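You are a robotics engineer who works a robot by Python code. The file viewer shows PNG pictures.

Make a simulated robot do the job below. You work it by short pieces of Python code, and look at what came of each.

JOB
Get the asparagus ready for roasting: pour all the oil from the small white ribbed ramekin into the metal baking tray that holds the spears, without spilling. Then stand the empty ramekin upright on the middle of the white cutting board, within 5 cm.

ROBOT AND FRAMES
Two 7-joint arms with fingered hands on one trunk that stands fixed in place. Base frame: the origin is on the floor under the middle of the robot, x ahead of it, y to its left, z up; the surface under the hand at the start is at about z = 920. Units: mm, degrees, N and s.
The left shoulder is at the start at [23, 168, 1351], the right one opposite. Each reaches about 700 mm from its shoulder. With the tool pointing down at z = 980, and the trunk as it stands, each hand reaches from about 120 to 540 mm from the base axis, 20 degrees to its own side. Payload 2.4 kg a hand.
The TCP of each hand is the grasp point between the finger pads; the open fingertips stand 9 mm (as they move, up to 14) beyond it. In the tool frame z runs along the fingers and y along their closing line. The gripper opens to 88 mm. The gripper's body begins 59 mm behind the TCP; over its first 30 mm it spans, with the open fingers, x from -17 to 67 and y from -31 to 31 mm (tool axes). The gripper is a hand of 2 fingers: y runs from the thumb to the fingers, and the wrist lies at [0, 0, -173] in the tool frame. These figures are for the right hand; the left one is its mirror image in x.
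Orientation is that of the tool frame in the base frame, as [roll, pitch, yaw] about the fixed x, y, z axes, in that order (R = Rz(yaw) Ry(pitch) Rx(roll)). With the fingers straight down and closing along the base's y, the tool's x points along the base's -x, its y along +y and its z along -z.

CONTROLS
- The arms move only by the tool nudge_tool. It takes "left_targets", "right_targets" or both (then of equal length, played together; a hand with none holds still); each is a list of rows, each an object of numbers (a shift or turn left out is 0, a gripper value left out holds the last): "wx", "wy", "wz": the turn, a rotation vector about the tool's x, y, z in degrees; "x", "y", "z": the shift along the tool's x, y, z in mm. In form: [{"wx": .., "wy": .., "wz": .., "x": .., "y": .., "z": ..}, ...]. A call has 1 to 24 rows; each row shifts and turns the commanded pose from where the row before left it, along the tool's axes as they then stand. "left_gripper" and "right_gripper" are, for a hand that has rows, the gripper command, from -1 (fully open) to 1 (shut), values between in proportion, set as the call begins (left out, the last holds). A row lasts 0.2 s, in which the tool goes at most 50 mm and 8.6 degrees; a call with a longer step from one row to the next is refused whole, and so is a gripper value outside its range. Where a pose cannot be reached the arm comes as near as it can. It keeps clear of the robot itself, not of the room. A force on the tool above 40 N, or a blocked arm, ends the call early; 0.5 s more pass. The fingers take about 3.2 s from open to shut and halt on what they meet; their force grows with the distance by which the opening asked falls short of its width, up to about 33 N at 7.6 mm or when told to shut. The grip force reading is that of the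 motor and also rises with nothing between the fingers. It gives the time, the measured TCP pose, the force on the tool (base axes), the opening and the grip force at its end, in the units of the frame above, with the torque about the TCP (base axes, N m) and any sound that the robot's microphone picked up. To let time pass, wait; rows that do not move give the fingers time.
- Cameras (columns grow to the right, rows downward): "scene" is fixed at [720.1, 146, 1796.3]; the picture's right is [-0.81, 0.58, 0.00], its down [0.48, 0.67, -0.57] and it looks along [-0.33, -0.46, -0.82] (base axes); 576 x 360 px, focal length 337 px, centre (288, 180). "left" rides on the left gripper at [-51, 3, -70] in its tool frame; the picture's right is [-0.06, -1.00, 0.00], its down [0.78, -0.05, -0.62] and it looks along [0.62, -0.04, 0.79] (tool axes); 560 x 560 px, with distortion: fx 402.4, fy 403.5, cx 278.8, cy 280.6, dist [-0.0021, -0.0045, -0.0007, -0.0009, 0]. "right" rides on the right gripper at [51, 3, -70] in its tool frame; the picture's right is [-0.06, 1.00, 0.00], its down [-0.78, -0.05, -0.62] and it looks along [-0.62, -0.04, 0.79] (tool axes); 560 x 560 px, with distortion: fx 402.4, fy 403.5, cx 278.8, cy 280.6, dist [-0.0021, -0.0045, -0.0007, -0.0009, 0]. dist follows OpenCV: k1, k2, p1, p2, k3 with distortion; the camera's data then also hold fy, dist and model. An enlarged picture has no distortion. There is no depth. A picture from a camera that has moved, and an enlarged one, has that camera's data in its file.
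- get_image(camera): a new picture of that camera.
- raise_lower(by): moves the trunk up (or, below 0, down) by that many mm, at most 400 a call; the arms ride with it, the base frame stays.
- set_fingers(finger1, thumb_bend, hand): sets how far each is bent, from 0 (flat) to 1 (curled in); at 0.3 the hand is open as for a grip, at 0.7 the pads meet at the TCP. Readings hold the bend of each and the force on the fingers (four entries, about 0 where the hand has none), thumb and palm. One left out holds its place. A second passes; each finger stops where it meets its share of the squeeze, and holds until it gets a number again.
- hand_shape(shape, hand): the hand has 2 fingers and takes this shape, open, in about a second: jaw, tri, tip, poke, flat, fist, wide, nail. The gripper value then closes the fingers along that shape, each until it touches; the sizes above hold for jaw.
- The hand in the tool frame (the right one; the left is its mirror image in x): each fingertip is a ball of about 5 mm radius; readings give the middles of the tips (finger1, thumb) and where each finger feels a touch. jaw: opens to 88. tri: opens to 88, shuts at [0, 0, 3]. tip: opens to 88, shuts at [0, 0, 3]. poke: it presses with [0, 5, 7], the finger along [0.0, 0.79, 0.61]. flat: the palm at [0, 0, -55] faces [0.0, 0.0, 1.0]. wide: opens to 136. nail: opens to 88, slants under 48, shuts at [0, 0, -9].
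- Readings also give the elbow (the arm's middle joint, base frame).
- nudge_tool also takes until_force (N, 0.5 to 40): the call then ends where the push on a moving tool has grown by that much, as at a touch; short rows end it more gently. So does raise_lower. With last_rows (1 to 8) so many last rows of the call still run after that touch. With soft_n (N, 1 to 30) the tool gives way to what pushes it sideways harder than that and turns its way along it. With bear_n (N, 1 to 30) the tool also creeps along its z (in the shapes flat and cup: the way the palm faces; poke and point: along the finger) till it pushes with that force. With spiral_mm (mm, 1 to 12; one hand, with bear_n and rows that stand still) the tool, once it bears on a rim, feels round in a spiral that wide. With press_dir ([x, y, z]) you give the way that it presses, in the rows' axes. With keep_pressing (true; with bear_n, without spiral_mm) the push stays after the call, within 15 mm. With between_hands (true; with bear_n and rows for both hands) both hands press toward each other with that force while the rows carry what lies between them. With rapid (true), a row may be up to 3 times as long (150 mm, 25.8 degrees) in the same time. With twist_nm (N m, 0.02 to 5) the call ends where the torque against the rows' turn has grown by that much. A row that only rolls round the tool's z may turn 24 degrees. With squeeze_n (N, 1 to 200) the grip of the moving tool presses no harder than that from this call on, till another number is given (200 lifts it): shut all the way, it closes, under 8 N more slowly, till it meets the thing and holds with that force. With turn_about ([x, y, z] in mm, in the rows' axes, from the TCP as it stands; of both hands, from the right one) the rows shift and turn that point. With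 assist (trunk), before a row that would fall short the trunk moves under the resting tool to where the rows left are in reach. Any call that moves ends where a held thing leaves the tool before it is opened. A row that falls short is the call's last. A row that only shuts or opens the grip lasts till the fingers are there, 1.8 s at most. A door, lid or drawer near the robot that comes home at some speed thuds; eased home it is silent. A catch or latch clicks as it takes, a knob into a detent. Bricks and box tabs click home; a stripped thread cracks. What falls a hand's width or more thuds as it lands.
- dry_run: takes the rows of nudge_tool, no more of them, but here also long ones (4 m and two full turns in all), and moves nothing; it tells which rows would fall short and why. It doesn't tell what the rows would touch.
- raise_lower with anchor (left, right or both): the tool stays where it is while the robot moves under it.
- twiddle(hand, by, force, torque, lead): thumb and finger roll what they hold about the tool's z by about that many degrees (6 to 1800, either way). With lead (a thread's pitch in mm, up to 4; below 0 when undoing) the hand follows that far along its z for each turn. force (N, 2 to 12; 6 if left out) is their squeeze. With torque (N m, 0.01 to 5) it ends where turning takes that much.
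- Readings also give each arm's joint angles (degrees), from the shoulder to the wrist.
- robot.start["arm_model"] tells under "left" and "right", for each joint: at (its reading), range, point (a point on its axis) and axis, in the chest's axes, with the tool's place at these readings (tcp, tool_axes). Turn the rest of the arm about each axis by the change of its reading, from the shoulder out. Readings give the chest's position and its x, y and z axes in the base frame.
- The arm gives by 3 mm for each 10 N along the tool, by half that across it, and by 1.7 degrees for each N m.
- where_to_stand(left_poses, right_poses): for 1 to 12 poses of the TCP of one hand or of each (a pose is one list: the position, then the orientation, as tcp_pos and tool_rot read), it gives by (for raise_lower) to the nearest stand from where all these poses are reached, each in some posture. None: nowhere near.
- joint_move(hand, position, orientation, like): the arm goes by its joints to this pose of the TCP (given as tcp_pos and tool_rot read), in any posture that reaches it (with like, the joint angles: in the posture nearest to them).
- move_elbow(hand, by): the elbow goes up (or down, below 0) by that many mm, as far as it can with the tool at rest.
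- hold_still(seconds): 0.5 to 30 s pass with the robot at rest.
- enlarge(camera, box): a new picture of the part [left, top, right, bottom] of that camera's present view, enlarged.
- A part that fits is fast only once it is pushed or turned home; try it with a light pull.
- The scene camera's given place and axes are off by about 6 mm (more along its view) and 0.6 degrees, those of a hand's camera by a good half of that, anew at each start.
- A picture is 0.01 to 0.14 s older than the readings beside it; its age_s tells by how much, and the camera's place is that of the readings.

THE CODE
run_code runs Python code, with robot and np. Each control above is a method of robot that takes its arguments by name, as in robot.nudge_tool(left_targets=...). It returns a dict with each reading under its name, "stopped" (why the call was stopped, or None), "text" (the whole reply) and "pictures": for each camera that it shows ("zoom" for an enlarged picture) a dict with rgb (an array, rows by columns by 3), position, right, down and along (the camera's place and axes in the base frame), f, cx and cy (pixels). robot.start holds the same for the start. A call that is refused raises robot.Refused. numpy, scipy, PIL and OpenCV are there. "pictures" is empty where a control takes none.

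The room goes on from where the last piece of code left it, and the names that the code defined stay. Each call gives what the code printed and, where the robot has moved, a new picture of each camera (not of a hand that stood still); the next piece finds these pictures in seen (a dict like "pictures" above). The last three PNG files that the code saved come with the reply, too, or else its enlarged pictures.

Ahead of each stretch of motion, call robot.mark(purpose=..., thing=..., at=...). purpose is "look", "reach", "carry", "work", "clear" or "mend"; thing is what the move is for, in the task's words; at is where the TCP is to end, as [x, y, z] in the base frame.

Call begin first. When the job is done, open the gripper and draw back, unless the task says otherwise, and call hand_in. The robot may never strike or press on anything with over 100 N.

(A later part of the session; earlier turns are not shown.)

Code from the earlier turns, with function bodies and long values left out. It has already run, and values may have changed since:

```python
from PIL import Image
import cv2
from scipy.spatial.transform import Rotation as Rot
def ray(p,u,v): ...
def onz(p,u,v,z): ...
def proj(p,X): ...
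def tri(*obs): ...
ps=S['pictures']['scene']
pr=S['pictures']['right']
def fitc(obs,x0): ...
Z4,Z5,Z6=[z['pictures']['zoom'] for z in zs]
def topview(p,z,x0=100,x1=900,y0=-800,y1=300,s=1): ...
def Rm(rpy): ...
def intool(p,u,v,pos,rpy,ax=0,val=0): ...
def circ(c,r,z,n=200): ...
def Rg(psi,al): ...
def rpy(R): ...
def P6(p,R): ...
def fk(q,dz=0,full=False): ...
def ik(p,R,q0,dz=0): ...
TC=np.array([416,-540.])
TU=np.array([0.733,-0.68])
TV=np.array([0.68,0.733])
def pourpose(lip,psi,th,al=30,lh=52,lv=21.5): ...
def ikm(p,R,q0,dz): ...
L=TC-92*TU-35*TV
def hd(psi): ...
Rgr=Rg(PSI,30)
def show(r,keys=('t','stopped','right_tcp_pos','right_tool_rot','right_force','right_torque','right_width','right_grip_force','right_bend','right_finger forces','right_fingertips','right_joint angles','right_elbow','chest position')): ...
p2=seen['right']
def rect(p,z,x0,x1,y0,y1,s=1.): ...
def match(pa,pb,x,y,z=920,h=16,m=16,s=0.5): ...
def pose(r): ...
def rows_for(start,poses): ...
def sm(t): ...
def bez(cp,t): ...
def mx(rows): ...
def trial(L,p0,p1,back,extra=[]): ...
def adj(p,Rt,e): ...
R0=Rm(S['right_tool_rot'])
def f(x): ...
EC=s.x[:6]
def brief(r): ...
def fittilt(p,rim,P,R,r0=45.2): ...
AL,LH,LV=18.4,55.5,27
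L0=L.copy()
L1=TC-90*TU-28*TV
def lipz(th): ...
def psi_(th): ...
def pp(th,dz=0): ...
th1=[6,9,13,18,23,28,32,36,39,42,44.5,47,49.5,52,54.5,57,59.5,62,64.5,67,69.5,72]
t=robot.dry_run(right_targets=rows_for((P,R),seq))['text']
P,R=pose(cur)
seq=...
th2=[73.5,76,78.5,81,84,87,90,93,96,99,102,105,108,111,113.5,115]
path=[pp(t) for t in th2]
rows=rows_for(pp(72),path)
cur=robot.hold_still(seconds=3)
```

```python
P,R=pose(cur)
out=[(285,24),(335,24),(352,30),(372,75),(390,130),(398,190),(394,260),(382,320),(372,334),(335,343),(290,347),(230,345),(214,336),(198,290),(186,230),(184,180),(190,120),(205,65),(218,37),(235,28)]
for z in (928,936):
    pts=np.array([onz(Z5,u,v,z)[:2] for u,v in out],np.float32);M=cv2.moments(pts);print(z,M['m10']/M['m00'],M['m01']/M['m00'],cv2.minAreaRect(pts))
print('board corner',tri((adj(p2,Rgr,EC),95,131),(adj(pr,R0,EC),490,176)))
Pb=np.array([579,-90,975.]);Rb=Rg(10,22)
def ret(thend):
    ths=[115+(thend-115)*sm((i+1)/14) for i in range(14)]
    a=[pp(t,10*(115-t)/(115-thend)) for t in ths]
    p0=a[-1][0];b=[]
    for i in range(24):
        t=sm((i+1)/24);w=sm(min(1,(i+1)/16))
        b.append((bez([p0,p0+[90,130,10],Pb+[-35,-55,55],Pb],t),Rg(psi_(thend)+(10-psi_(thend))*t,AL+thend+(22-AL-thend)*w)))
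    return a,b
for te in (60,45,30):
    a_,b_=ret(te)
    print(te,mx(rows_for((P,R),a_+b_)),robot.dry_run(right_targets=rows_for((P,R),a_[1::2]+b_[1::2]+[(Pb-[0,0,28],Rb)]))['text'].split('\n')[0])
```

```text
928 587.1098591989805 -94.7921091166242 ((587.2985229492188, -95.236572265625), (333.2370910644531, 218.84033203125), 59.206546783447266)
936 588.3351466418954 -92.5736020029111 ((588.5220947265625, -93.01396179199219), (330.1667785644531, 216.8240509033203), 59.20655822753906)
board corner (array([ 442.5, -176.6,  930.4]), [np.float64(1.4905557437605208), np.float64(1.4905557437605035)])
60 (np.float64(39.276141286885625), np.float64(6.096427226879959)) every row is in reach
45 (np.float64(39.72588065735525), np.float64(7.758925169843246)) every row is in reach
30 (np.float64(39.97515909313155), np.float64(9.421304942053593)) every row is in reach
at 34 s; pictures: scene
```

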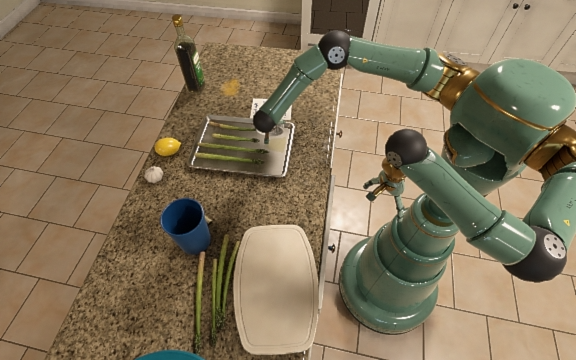

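```python
Rb=Rg(10,25)
a_,b_=ret(45)
robot.mark(purpose='carry',thing='empty ramekin, to the middle of the white cutting board',at=[579,-90,952])
cur=robot.nudge_tool(right_targets=rows_for(pp(115),a_));brief(cur)
t=robot.dry_run(right_targets=rows_for(a_[-1],b_[1::2]+[(Pb-[0,0,28],Rb)]))['text'];print(t)
if cur['stopped'] is None and t.startswith('every row'):
    cur=robot.nudge_tool(right_targets=rows_for(a_[-1],b_));brief(cur)
zc=robot.enlarge(camera='scene',box=[215,215,345,360])['pictures']['zoom']
```

```text
None
t: 37.6
right_tcp_pos: [282.5, -530.4, 1018.1]
right_tool_rot: [-179.9, -26.5, 31.9]
right_force: [-0.3, -0.3, -1.2]
right_torque: [-0.01, 0.05, -0.03]
right_width: 75.8
right_grip_force: 28.6
right_shape: wide
right_bend: [0.35, 0.37]
right_finger forces: [25.4, 0.0, 0.0, 0.1, 23.8, 0.0]
right_fingertips: [[0.3, 44.4, 4.3], [0.4, -43.1, 4.4]]
right_touch: [[-0.5, 41.7, 4.3], [-0.2, -40.4, 3.8]]
right_joint angles: [-26.0, 68.3, 35.5, 72.3, 93.6, -77.1, 26.2]
right_elbow: [9.4, -426.1, 1188.2]
right joints allow a turn about the tool's z of: [140.0, -190.0]
every row is in reach
right fingertips at the last pose, as now bent (base frame): [[590.0, -131.0, 945.0], [574.0, -46.0, 945.0]]
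None
t: 43.3
right_tcp_pos: [578.5, -87.3, 974.4]
right_tool_rot: [179.6, -68.2, 10.6]
right_force: [0.3, 0.4, -1.5]
right_torque: [0.01, 0.04, 0.02]
right_width: 75.5
right_grip_force: 28.0
right_shape: wide
right_bend: [0.34, 0.37]
right_finger forces: [24.9, 0.0, 0.1, 0.1, 23.5, 0.1]
right_fingertips: [[0.3, 44.4, 4.3], [0.4, -43.1, 4.4]]
right_touch: [[-0.5, 43.8, 4.0], [-0.6, -40.9, 4.9]]
right_joint angles: [27.0, -2.8, -7.5, 71.4, 4.7, -28.5, 85.5]
right_elbow: [165.7, -147.7, 1037.4]
right joints allow a turn about the tool's z of: [60.0, -360.0]
at 43 s; pictures: scene, right, 071_zoom.png
```

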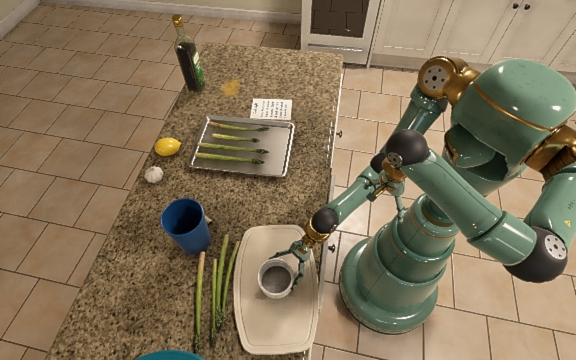

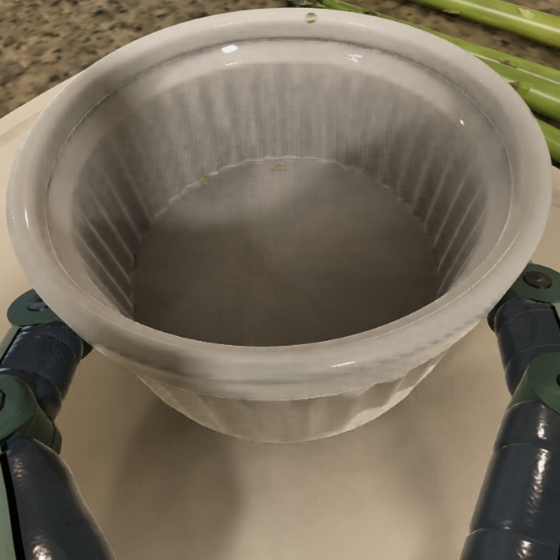

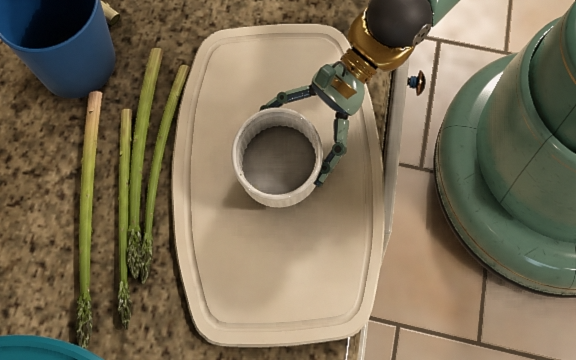

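```python
P,R=pose(cur)
dzs=[2,6,10,13,15.5,17.5,19.5,21,22.5,24,25.5,27,28.5,30,31.5,33]
path=[(P+[0,-2*min(1,d/13),-d],Rot.from_rotvec(R[:,1]*np.radians(-2*min(1,d/13))).as_matrix()@R) for d in dzs]
print(rpy(path[-1][1]))
robot.mark(purpose='carry',thing='empty ramekin, onto the middle of the white cutting board',at=[579,-90,952])
assert abs(rpy(path[-1][1])[1]+66.2)<0.5
cur=robot.nudge_tool(right_targets=rows_for((P,R),path),until_force=3);brief(cur)
zc=robot.enlarge(camera='scene',box=[235,225,335,310])['pictures']['zoom']
```

```text
[179.6 -66.2  10.6]
stopped in row 12 (right hand): the force on the tool changed by as much as was asked; the commanded pose now lies on the row's line, as far along as the tool got
t: 46.3
right_tcp_pos: [578.1, -90.9, 952.3]
right_tool_rot: [179.9, -65.9, 10.3]
right_force: [0.9, -0.2, -0.5]
right_torque: [0.05, -0.01, -0.01]
right_width: 74.6
right_grip_force: 27.7
right_shape: wide
right_bend: [0.34, 0.37]
right_finger forces: [25.2, 0.0, 0.0, 0.0, 23.4, 0.1]
right_fingertips: [[0.2, 44.7, 4.0], [0.3, -41.2, 3.9]]
right_touch: [[-0.5, 42.8, 2.6], [-0.3, -39.2, 5.2]]
right_joint angles: [27.6, -2.6, -7.4, 66.6, 5.6, -26.6, 84.8]
right_elbow: [167.3, -149.8, 1038.0]
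right joints allow a turn about the tool's z of: [60.0, -360.0]
stopped in row 12 (right hand): the force on the tool changed by as much as was asked; the commanded pose now lies on the row's line, as far along as the tool got
at 46 s; pictures: scene, right, 074_zoom.png
```

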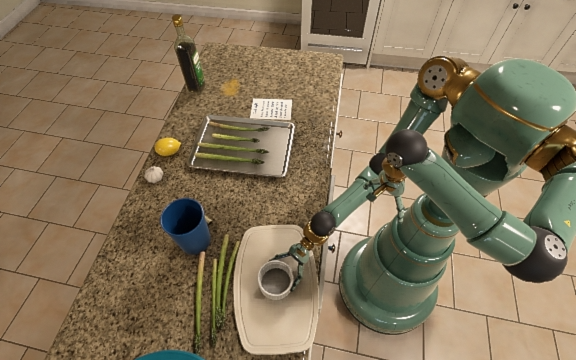

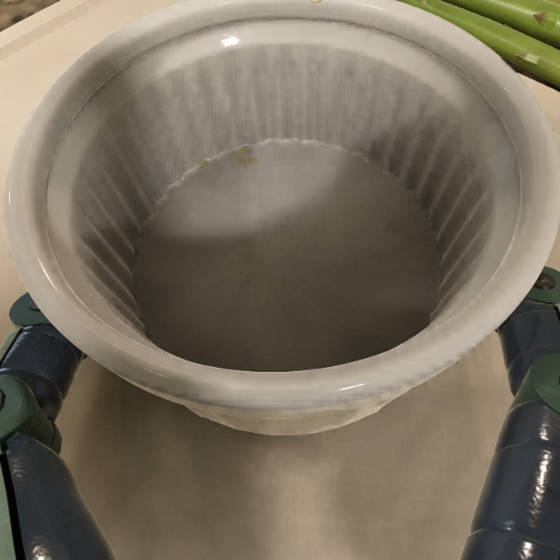

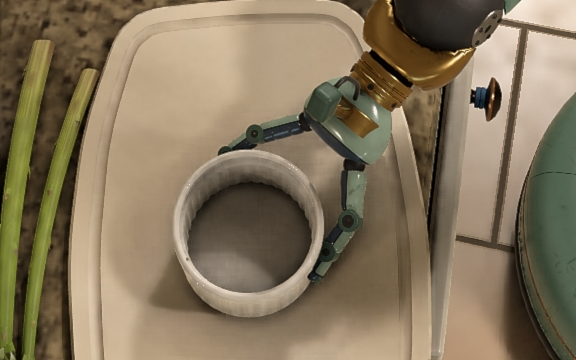

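```python
P,R=pose(cur)
Pe=P-115*hd(10)+[0,-35,75]
n=9
path=[(bez([P,P-70*R[:,2],Pe],sm((i+1)/n)),R) for i in range(n)]
rows=rows_for((P,R),path);print(mx(rows),Pe)
t=robot.dry_run(right_targets=rows)['text'];print(t)
robot.mark(purpose='clear',thing='empty ramekin',at=[float(v) for v in Pe])
cur=robot.nudge_tool(right_targets=[{}],right_gripper=-0.6);brief(cur)
if cur['right_width']>100 and t.startswith('every row'):
    cur=robot.nudge_tool(right_targets=rows,right_gripper=-1);brief(cur)
zc=robot.enlarge(camera='scene',box=[215,215,335,360])['pictures']['zoom']
zd=robot.enlarge(camera='scene',box=[180,105,310,185])['pictures']['zoom']
ze=robot.enlarge(camera='scene',box=[215,150,345,235])['pictures']['zoom']
```

```text
(np.float64(24.322200679768883), np.float64(0.0)) [ 464.8 -145.9 1027.3]
every row is in reach
right fingertips at the last pose, as now bent (base frame): [[476.0, -189.0, 1025.0], [461.0, -103.0, 1025.0]]
None
t: 47.7
right_tcp_pos: [578.2, -90.4, 951.2]
right_tool_rot: [179.7, -65.8, 10.4]
right_force: [0.0, 0.0, -0.5]
right_mean force: [-0.05, -0.01, -0.36]
right_torque: [-0.01, 0.0, -0.03]
right_width: 107.2
right_grip_force: 0.0
right_shape: wide
right_bend: [0.16, 0.12]
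right_finger forces: [0.1, 0.0, 0.0, 0.0, 0.0, 0.0]
right_fingertips: [[0.5, 58.8, -2.7], [0.9, -60.2, -2.3]]
right_joint angles: [27.8, -2.7, -7.4, 66.3, 5.5, -26.4, 84.8]
right_elbow: [172.5, -153.0, 1041.7]
right joints allow a turn about the tool's z of: [60.0, -360.0]
None
t: 50.0
right_tcp_pos: [464.9, -144.5, 1025.5]
right_tool_rot: [179.8, -65.8, 10.4]
right_force: [0.3, 0.5, 0.3]
right_torque: [-0.01, -0.02, 0.0]
right_width: 136.1
right_grip_force: 0.0
right_shape: wide
right_bend: [0.0, 0.0]
right_finger forces: [0.0, 0.1, 0.0, 0.0, 0.1, 0.1]
right_fingertips: [[-0.5, 73.0, -14.3], [-0.6, -73.7, -14.0]]
right_joint angles: [5.7, 6.3, -3.4, 114.6, 11.6, -52.1, 85.8]
right_elbow: [76.0, -197.9, 1004.1]
right joints allow a turn about the tool's z of: [30.0, -360.0]
at 50 s; pictures: scene, right, 079_zoom.png, 080_zoom.png, 081_zoom.png
```

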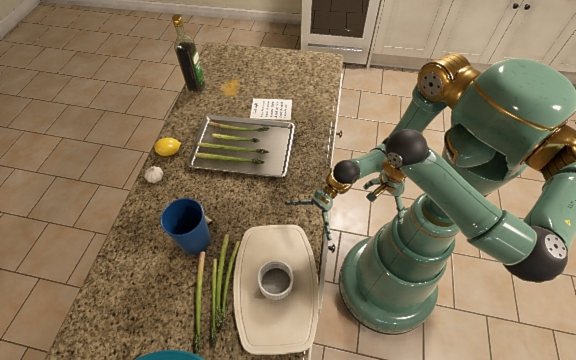

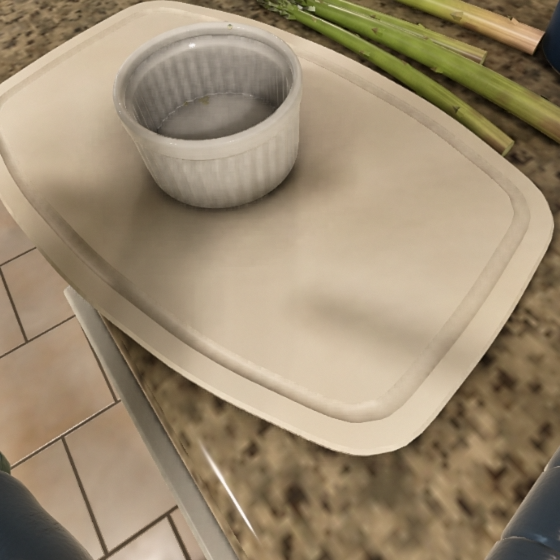

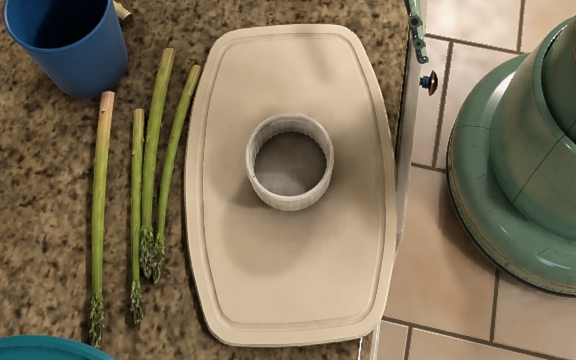

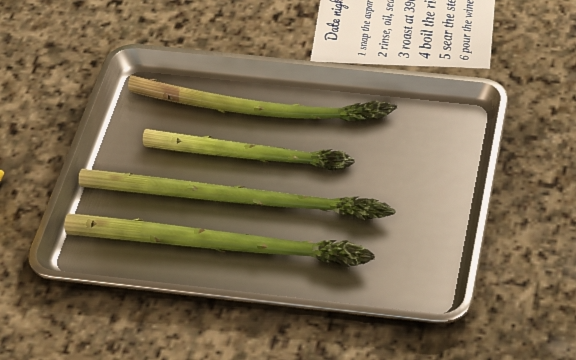

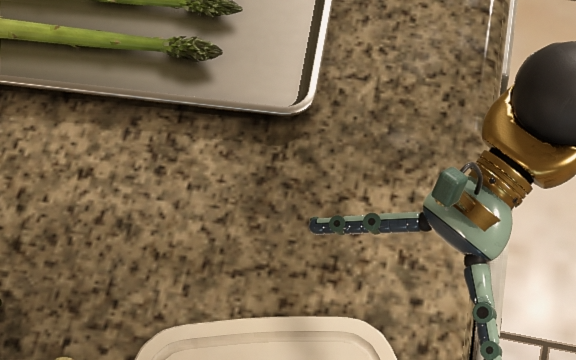

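```python
print('ramekin',np.mean([onz(zc,u,v,978) for u,v in [(246,156),(334,156),(290,113),(290,201)]],0))
fs=robot.get_image(camera='scene')['pictures']['scene']
def dif(a,b,k=5):
    a=cv2.GaussianBlur(a.astype(np.float32),(0,0),1.2);b=cv2.GaussianBlur(b.astype(np.float32),(0,0),1.2)
    return np.clip(128+k*(b-a),0,255).astype(np.uint8)
Image.fromarray(np.vstack([dif(Z4['rgb'],zd['rgb']),dif(ps['rgb'],fs['rgb'],3)])).resize((1152,1440)).save('dif.png')
zf=robot.enlarge(camera='scene',box=[240,115,320,180])['pictures']['zoom']
Image.fromarray(zf['rgb']).save('trayz.png')
print(Z4['rgb'][140:190,400:460].mean((0,1)),zd['rgb'][140:190,400:460].mean((0,1)))
```

```text
ramekin [587.9 -91.  978. ]
[187.6 170.9 149.7] [187.4 170.7 149.5]
at 50 s; pictures: dif.png, trayz.png
```

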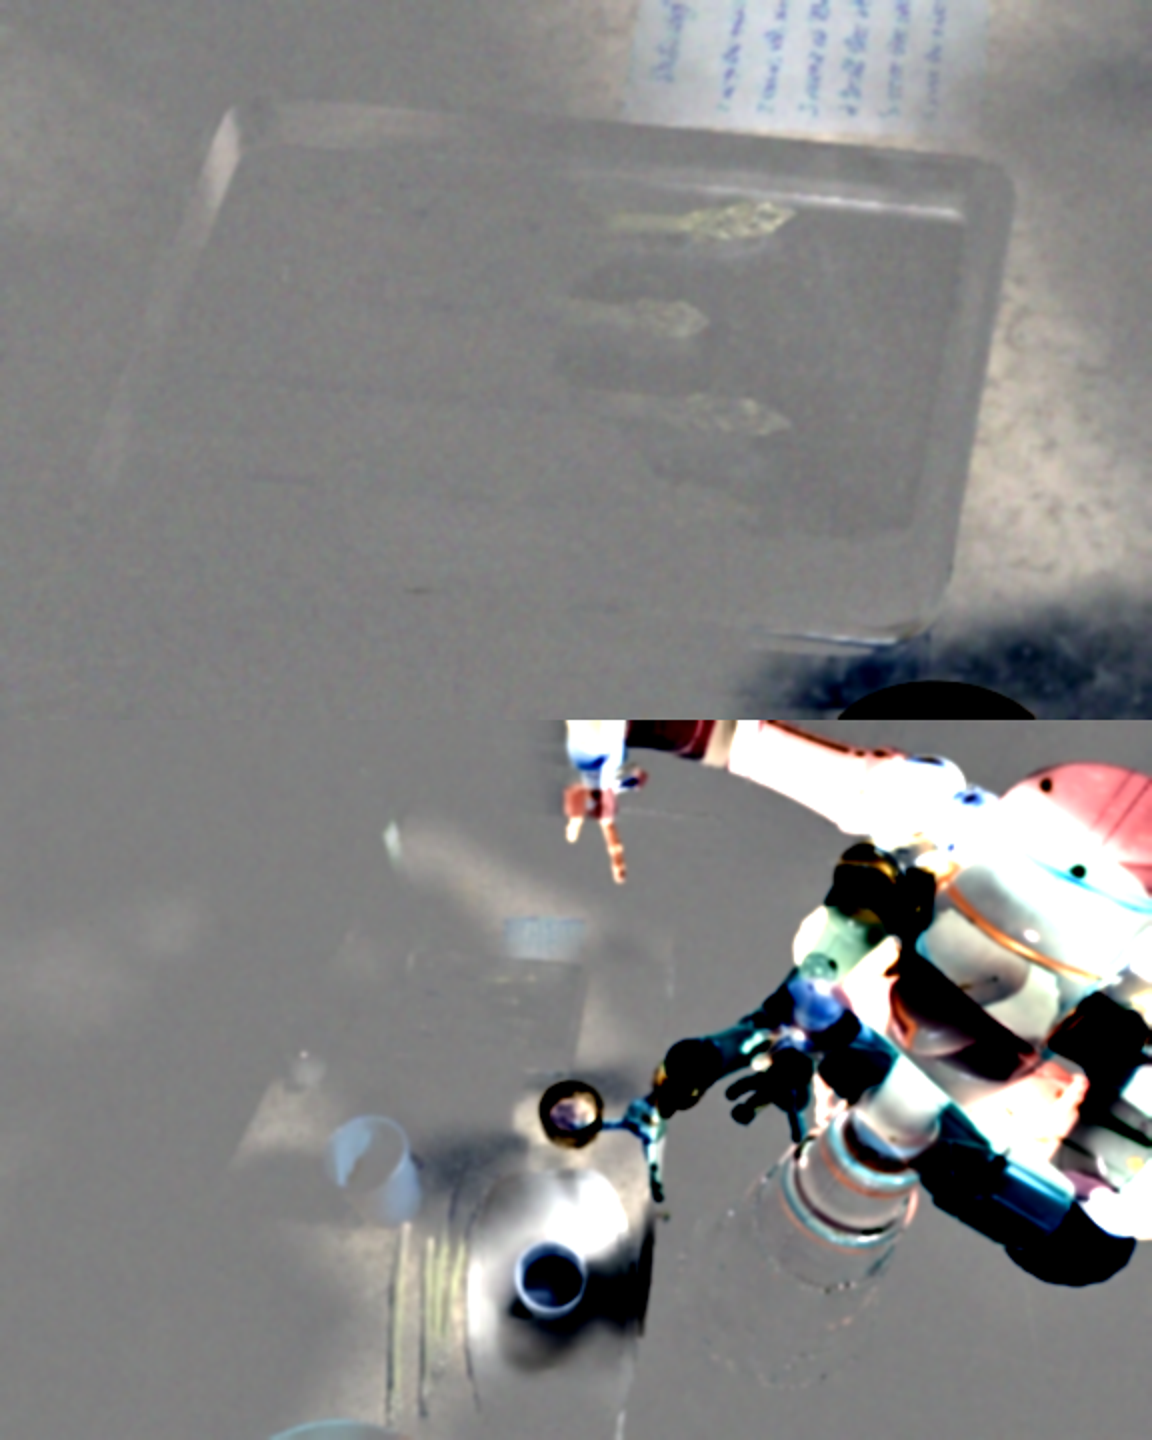

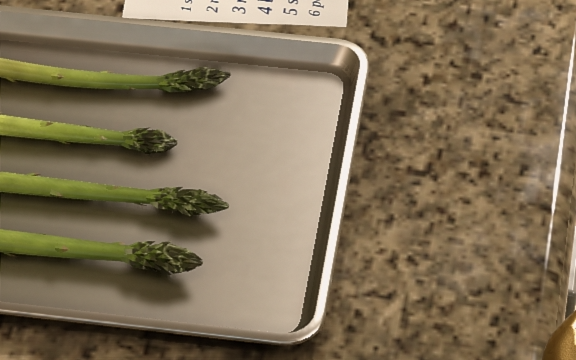

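Request:
hand_in()

```text
Handed in.
```

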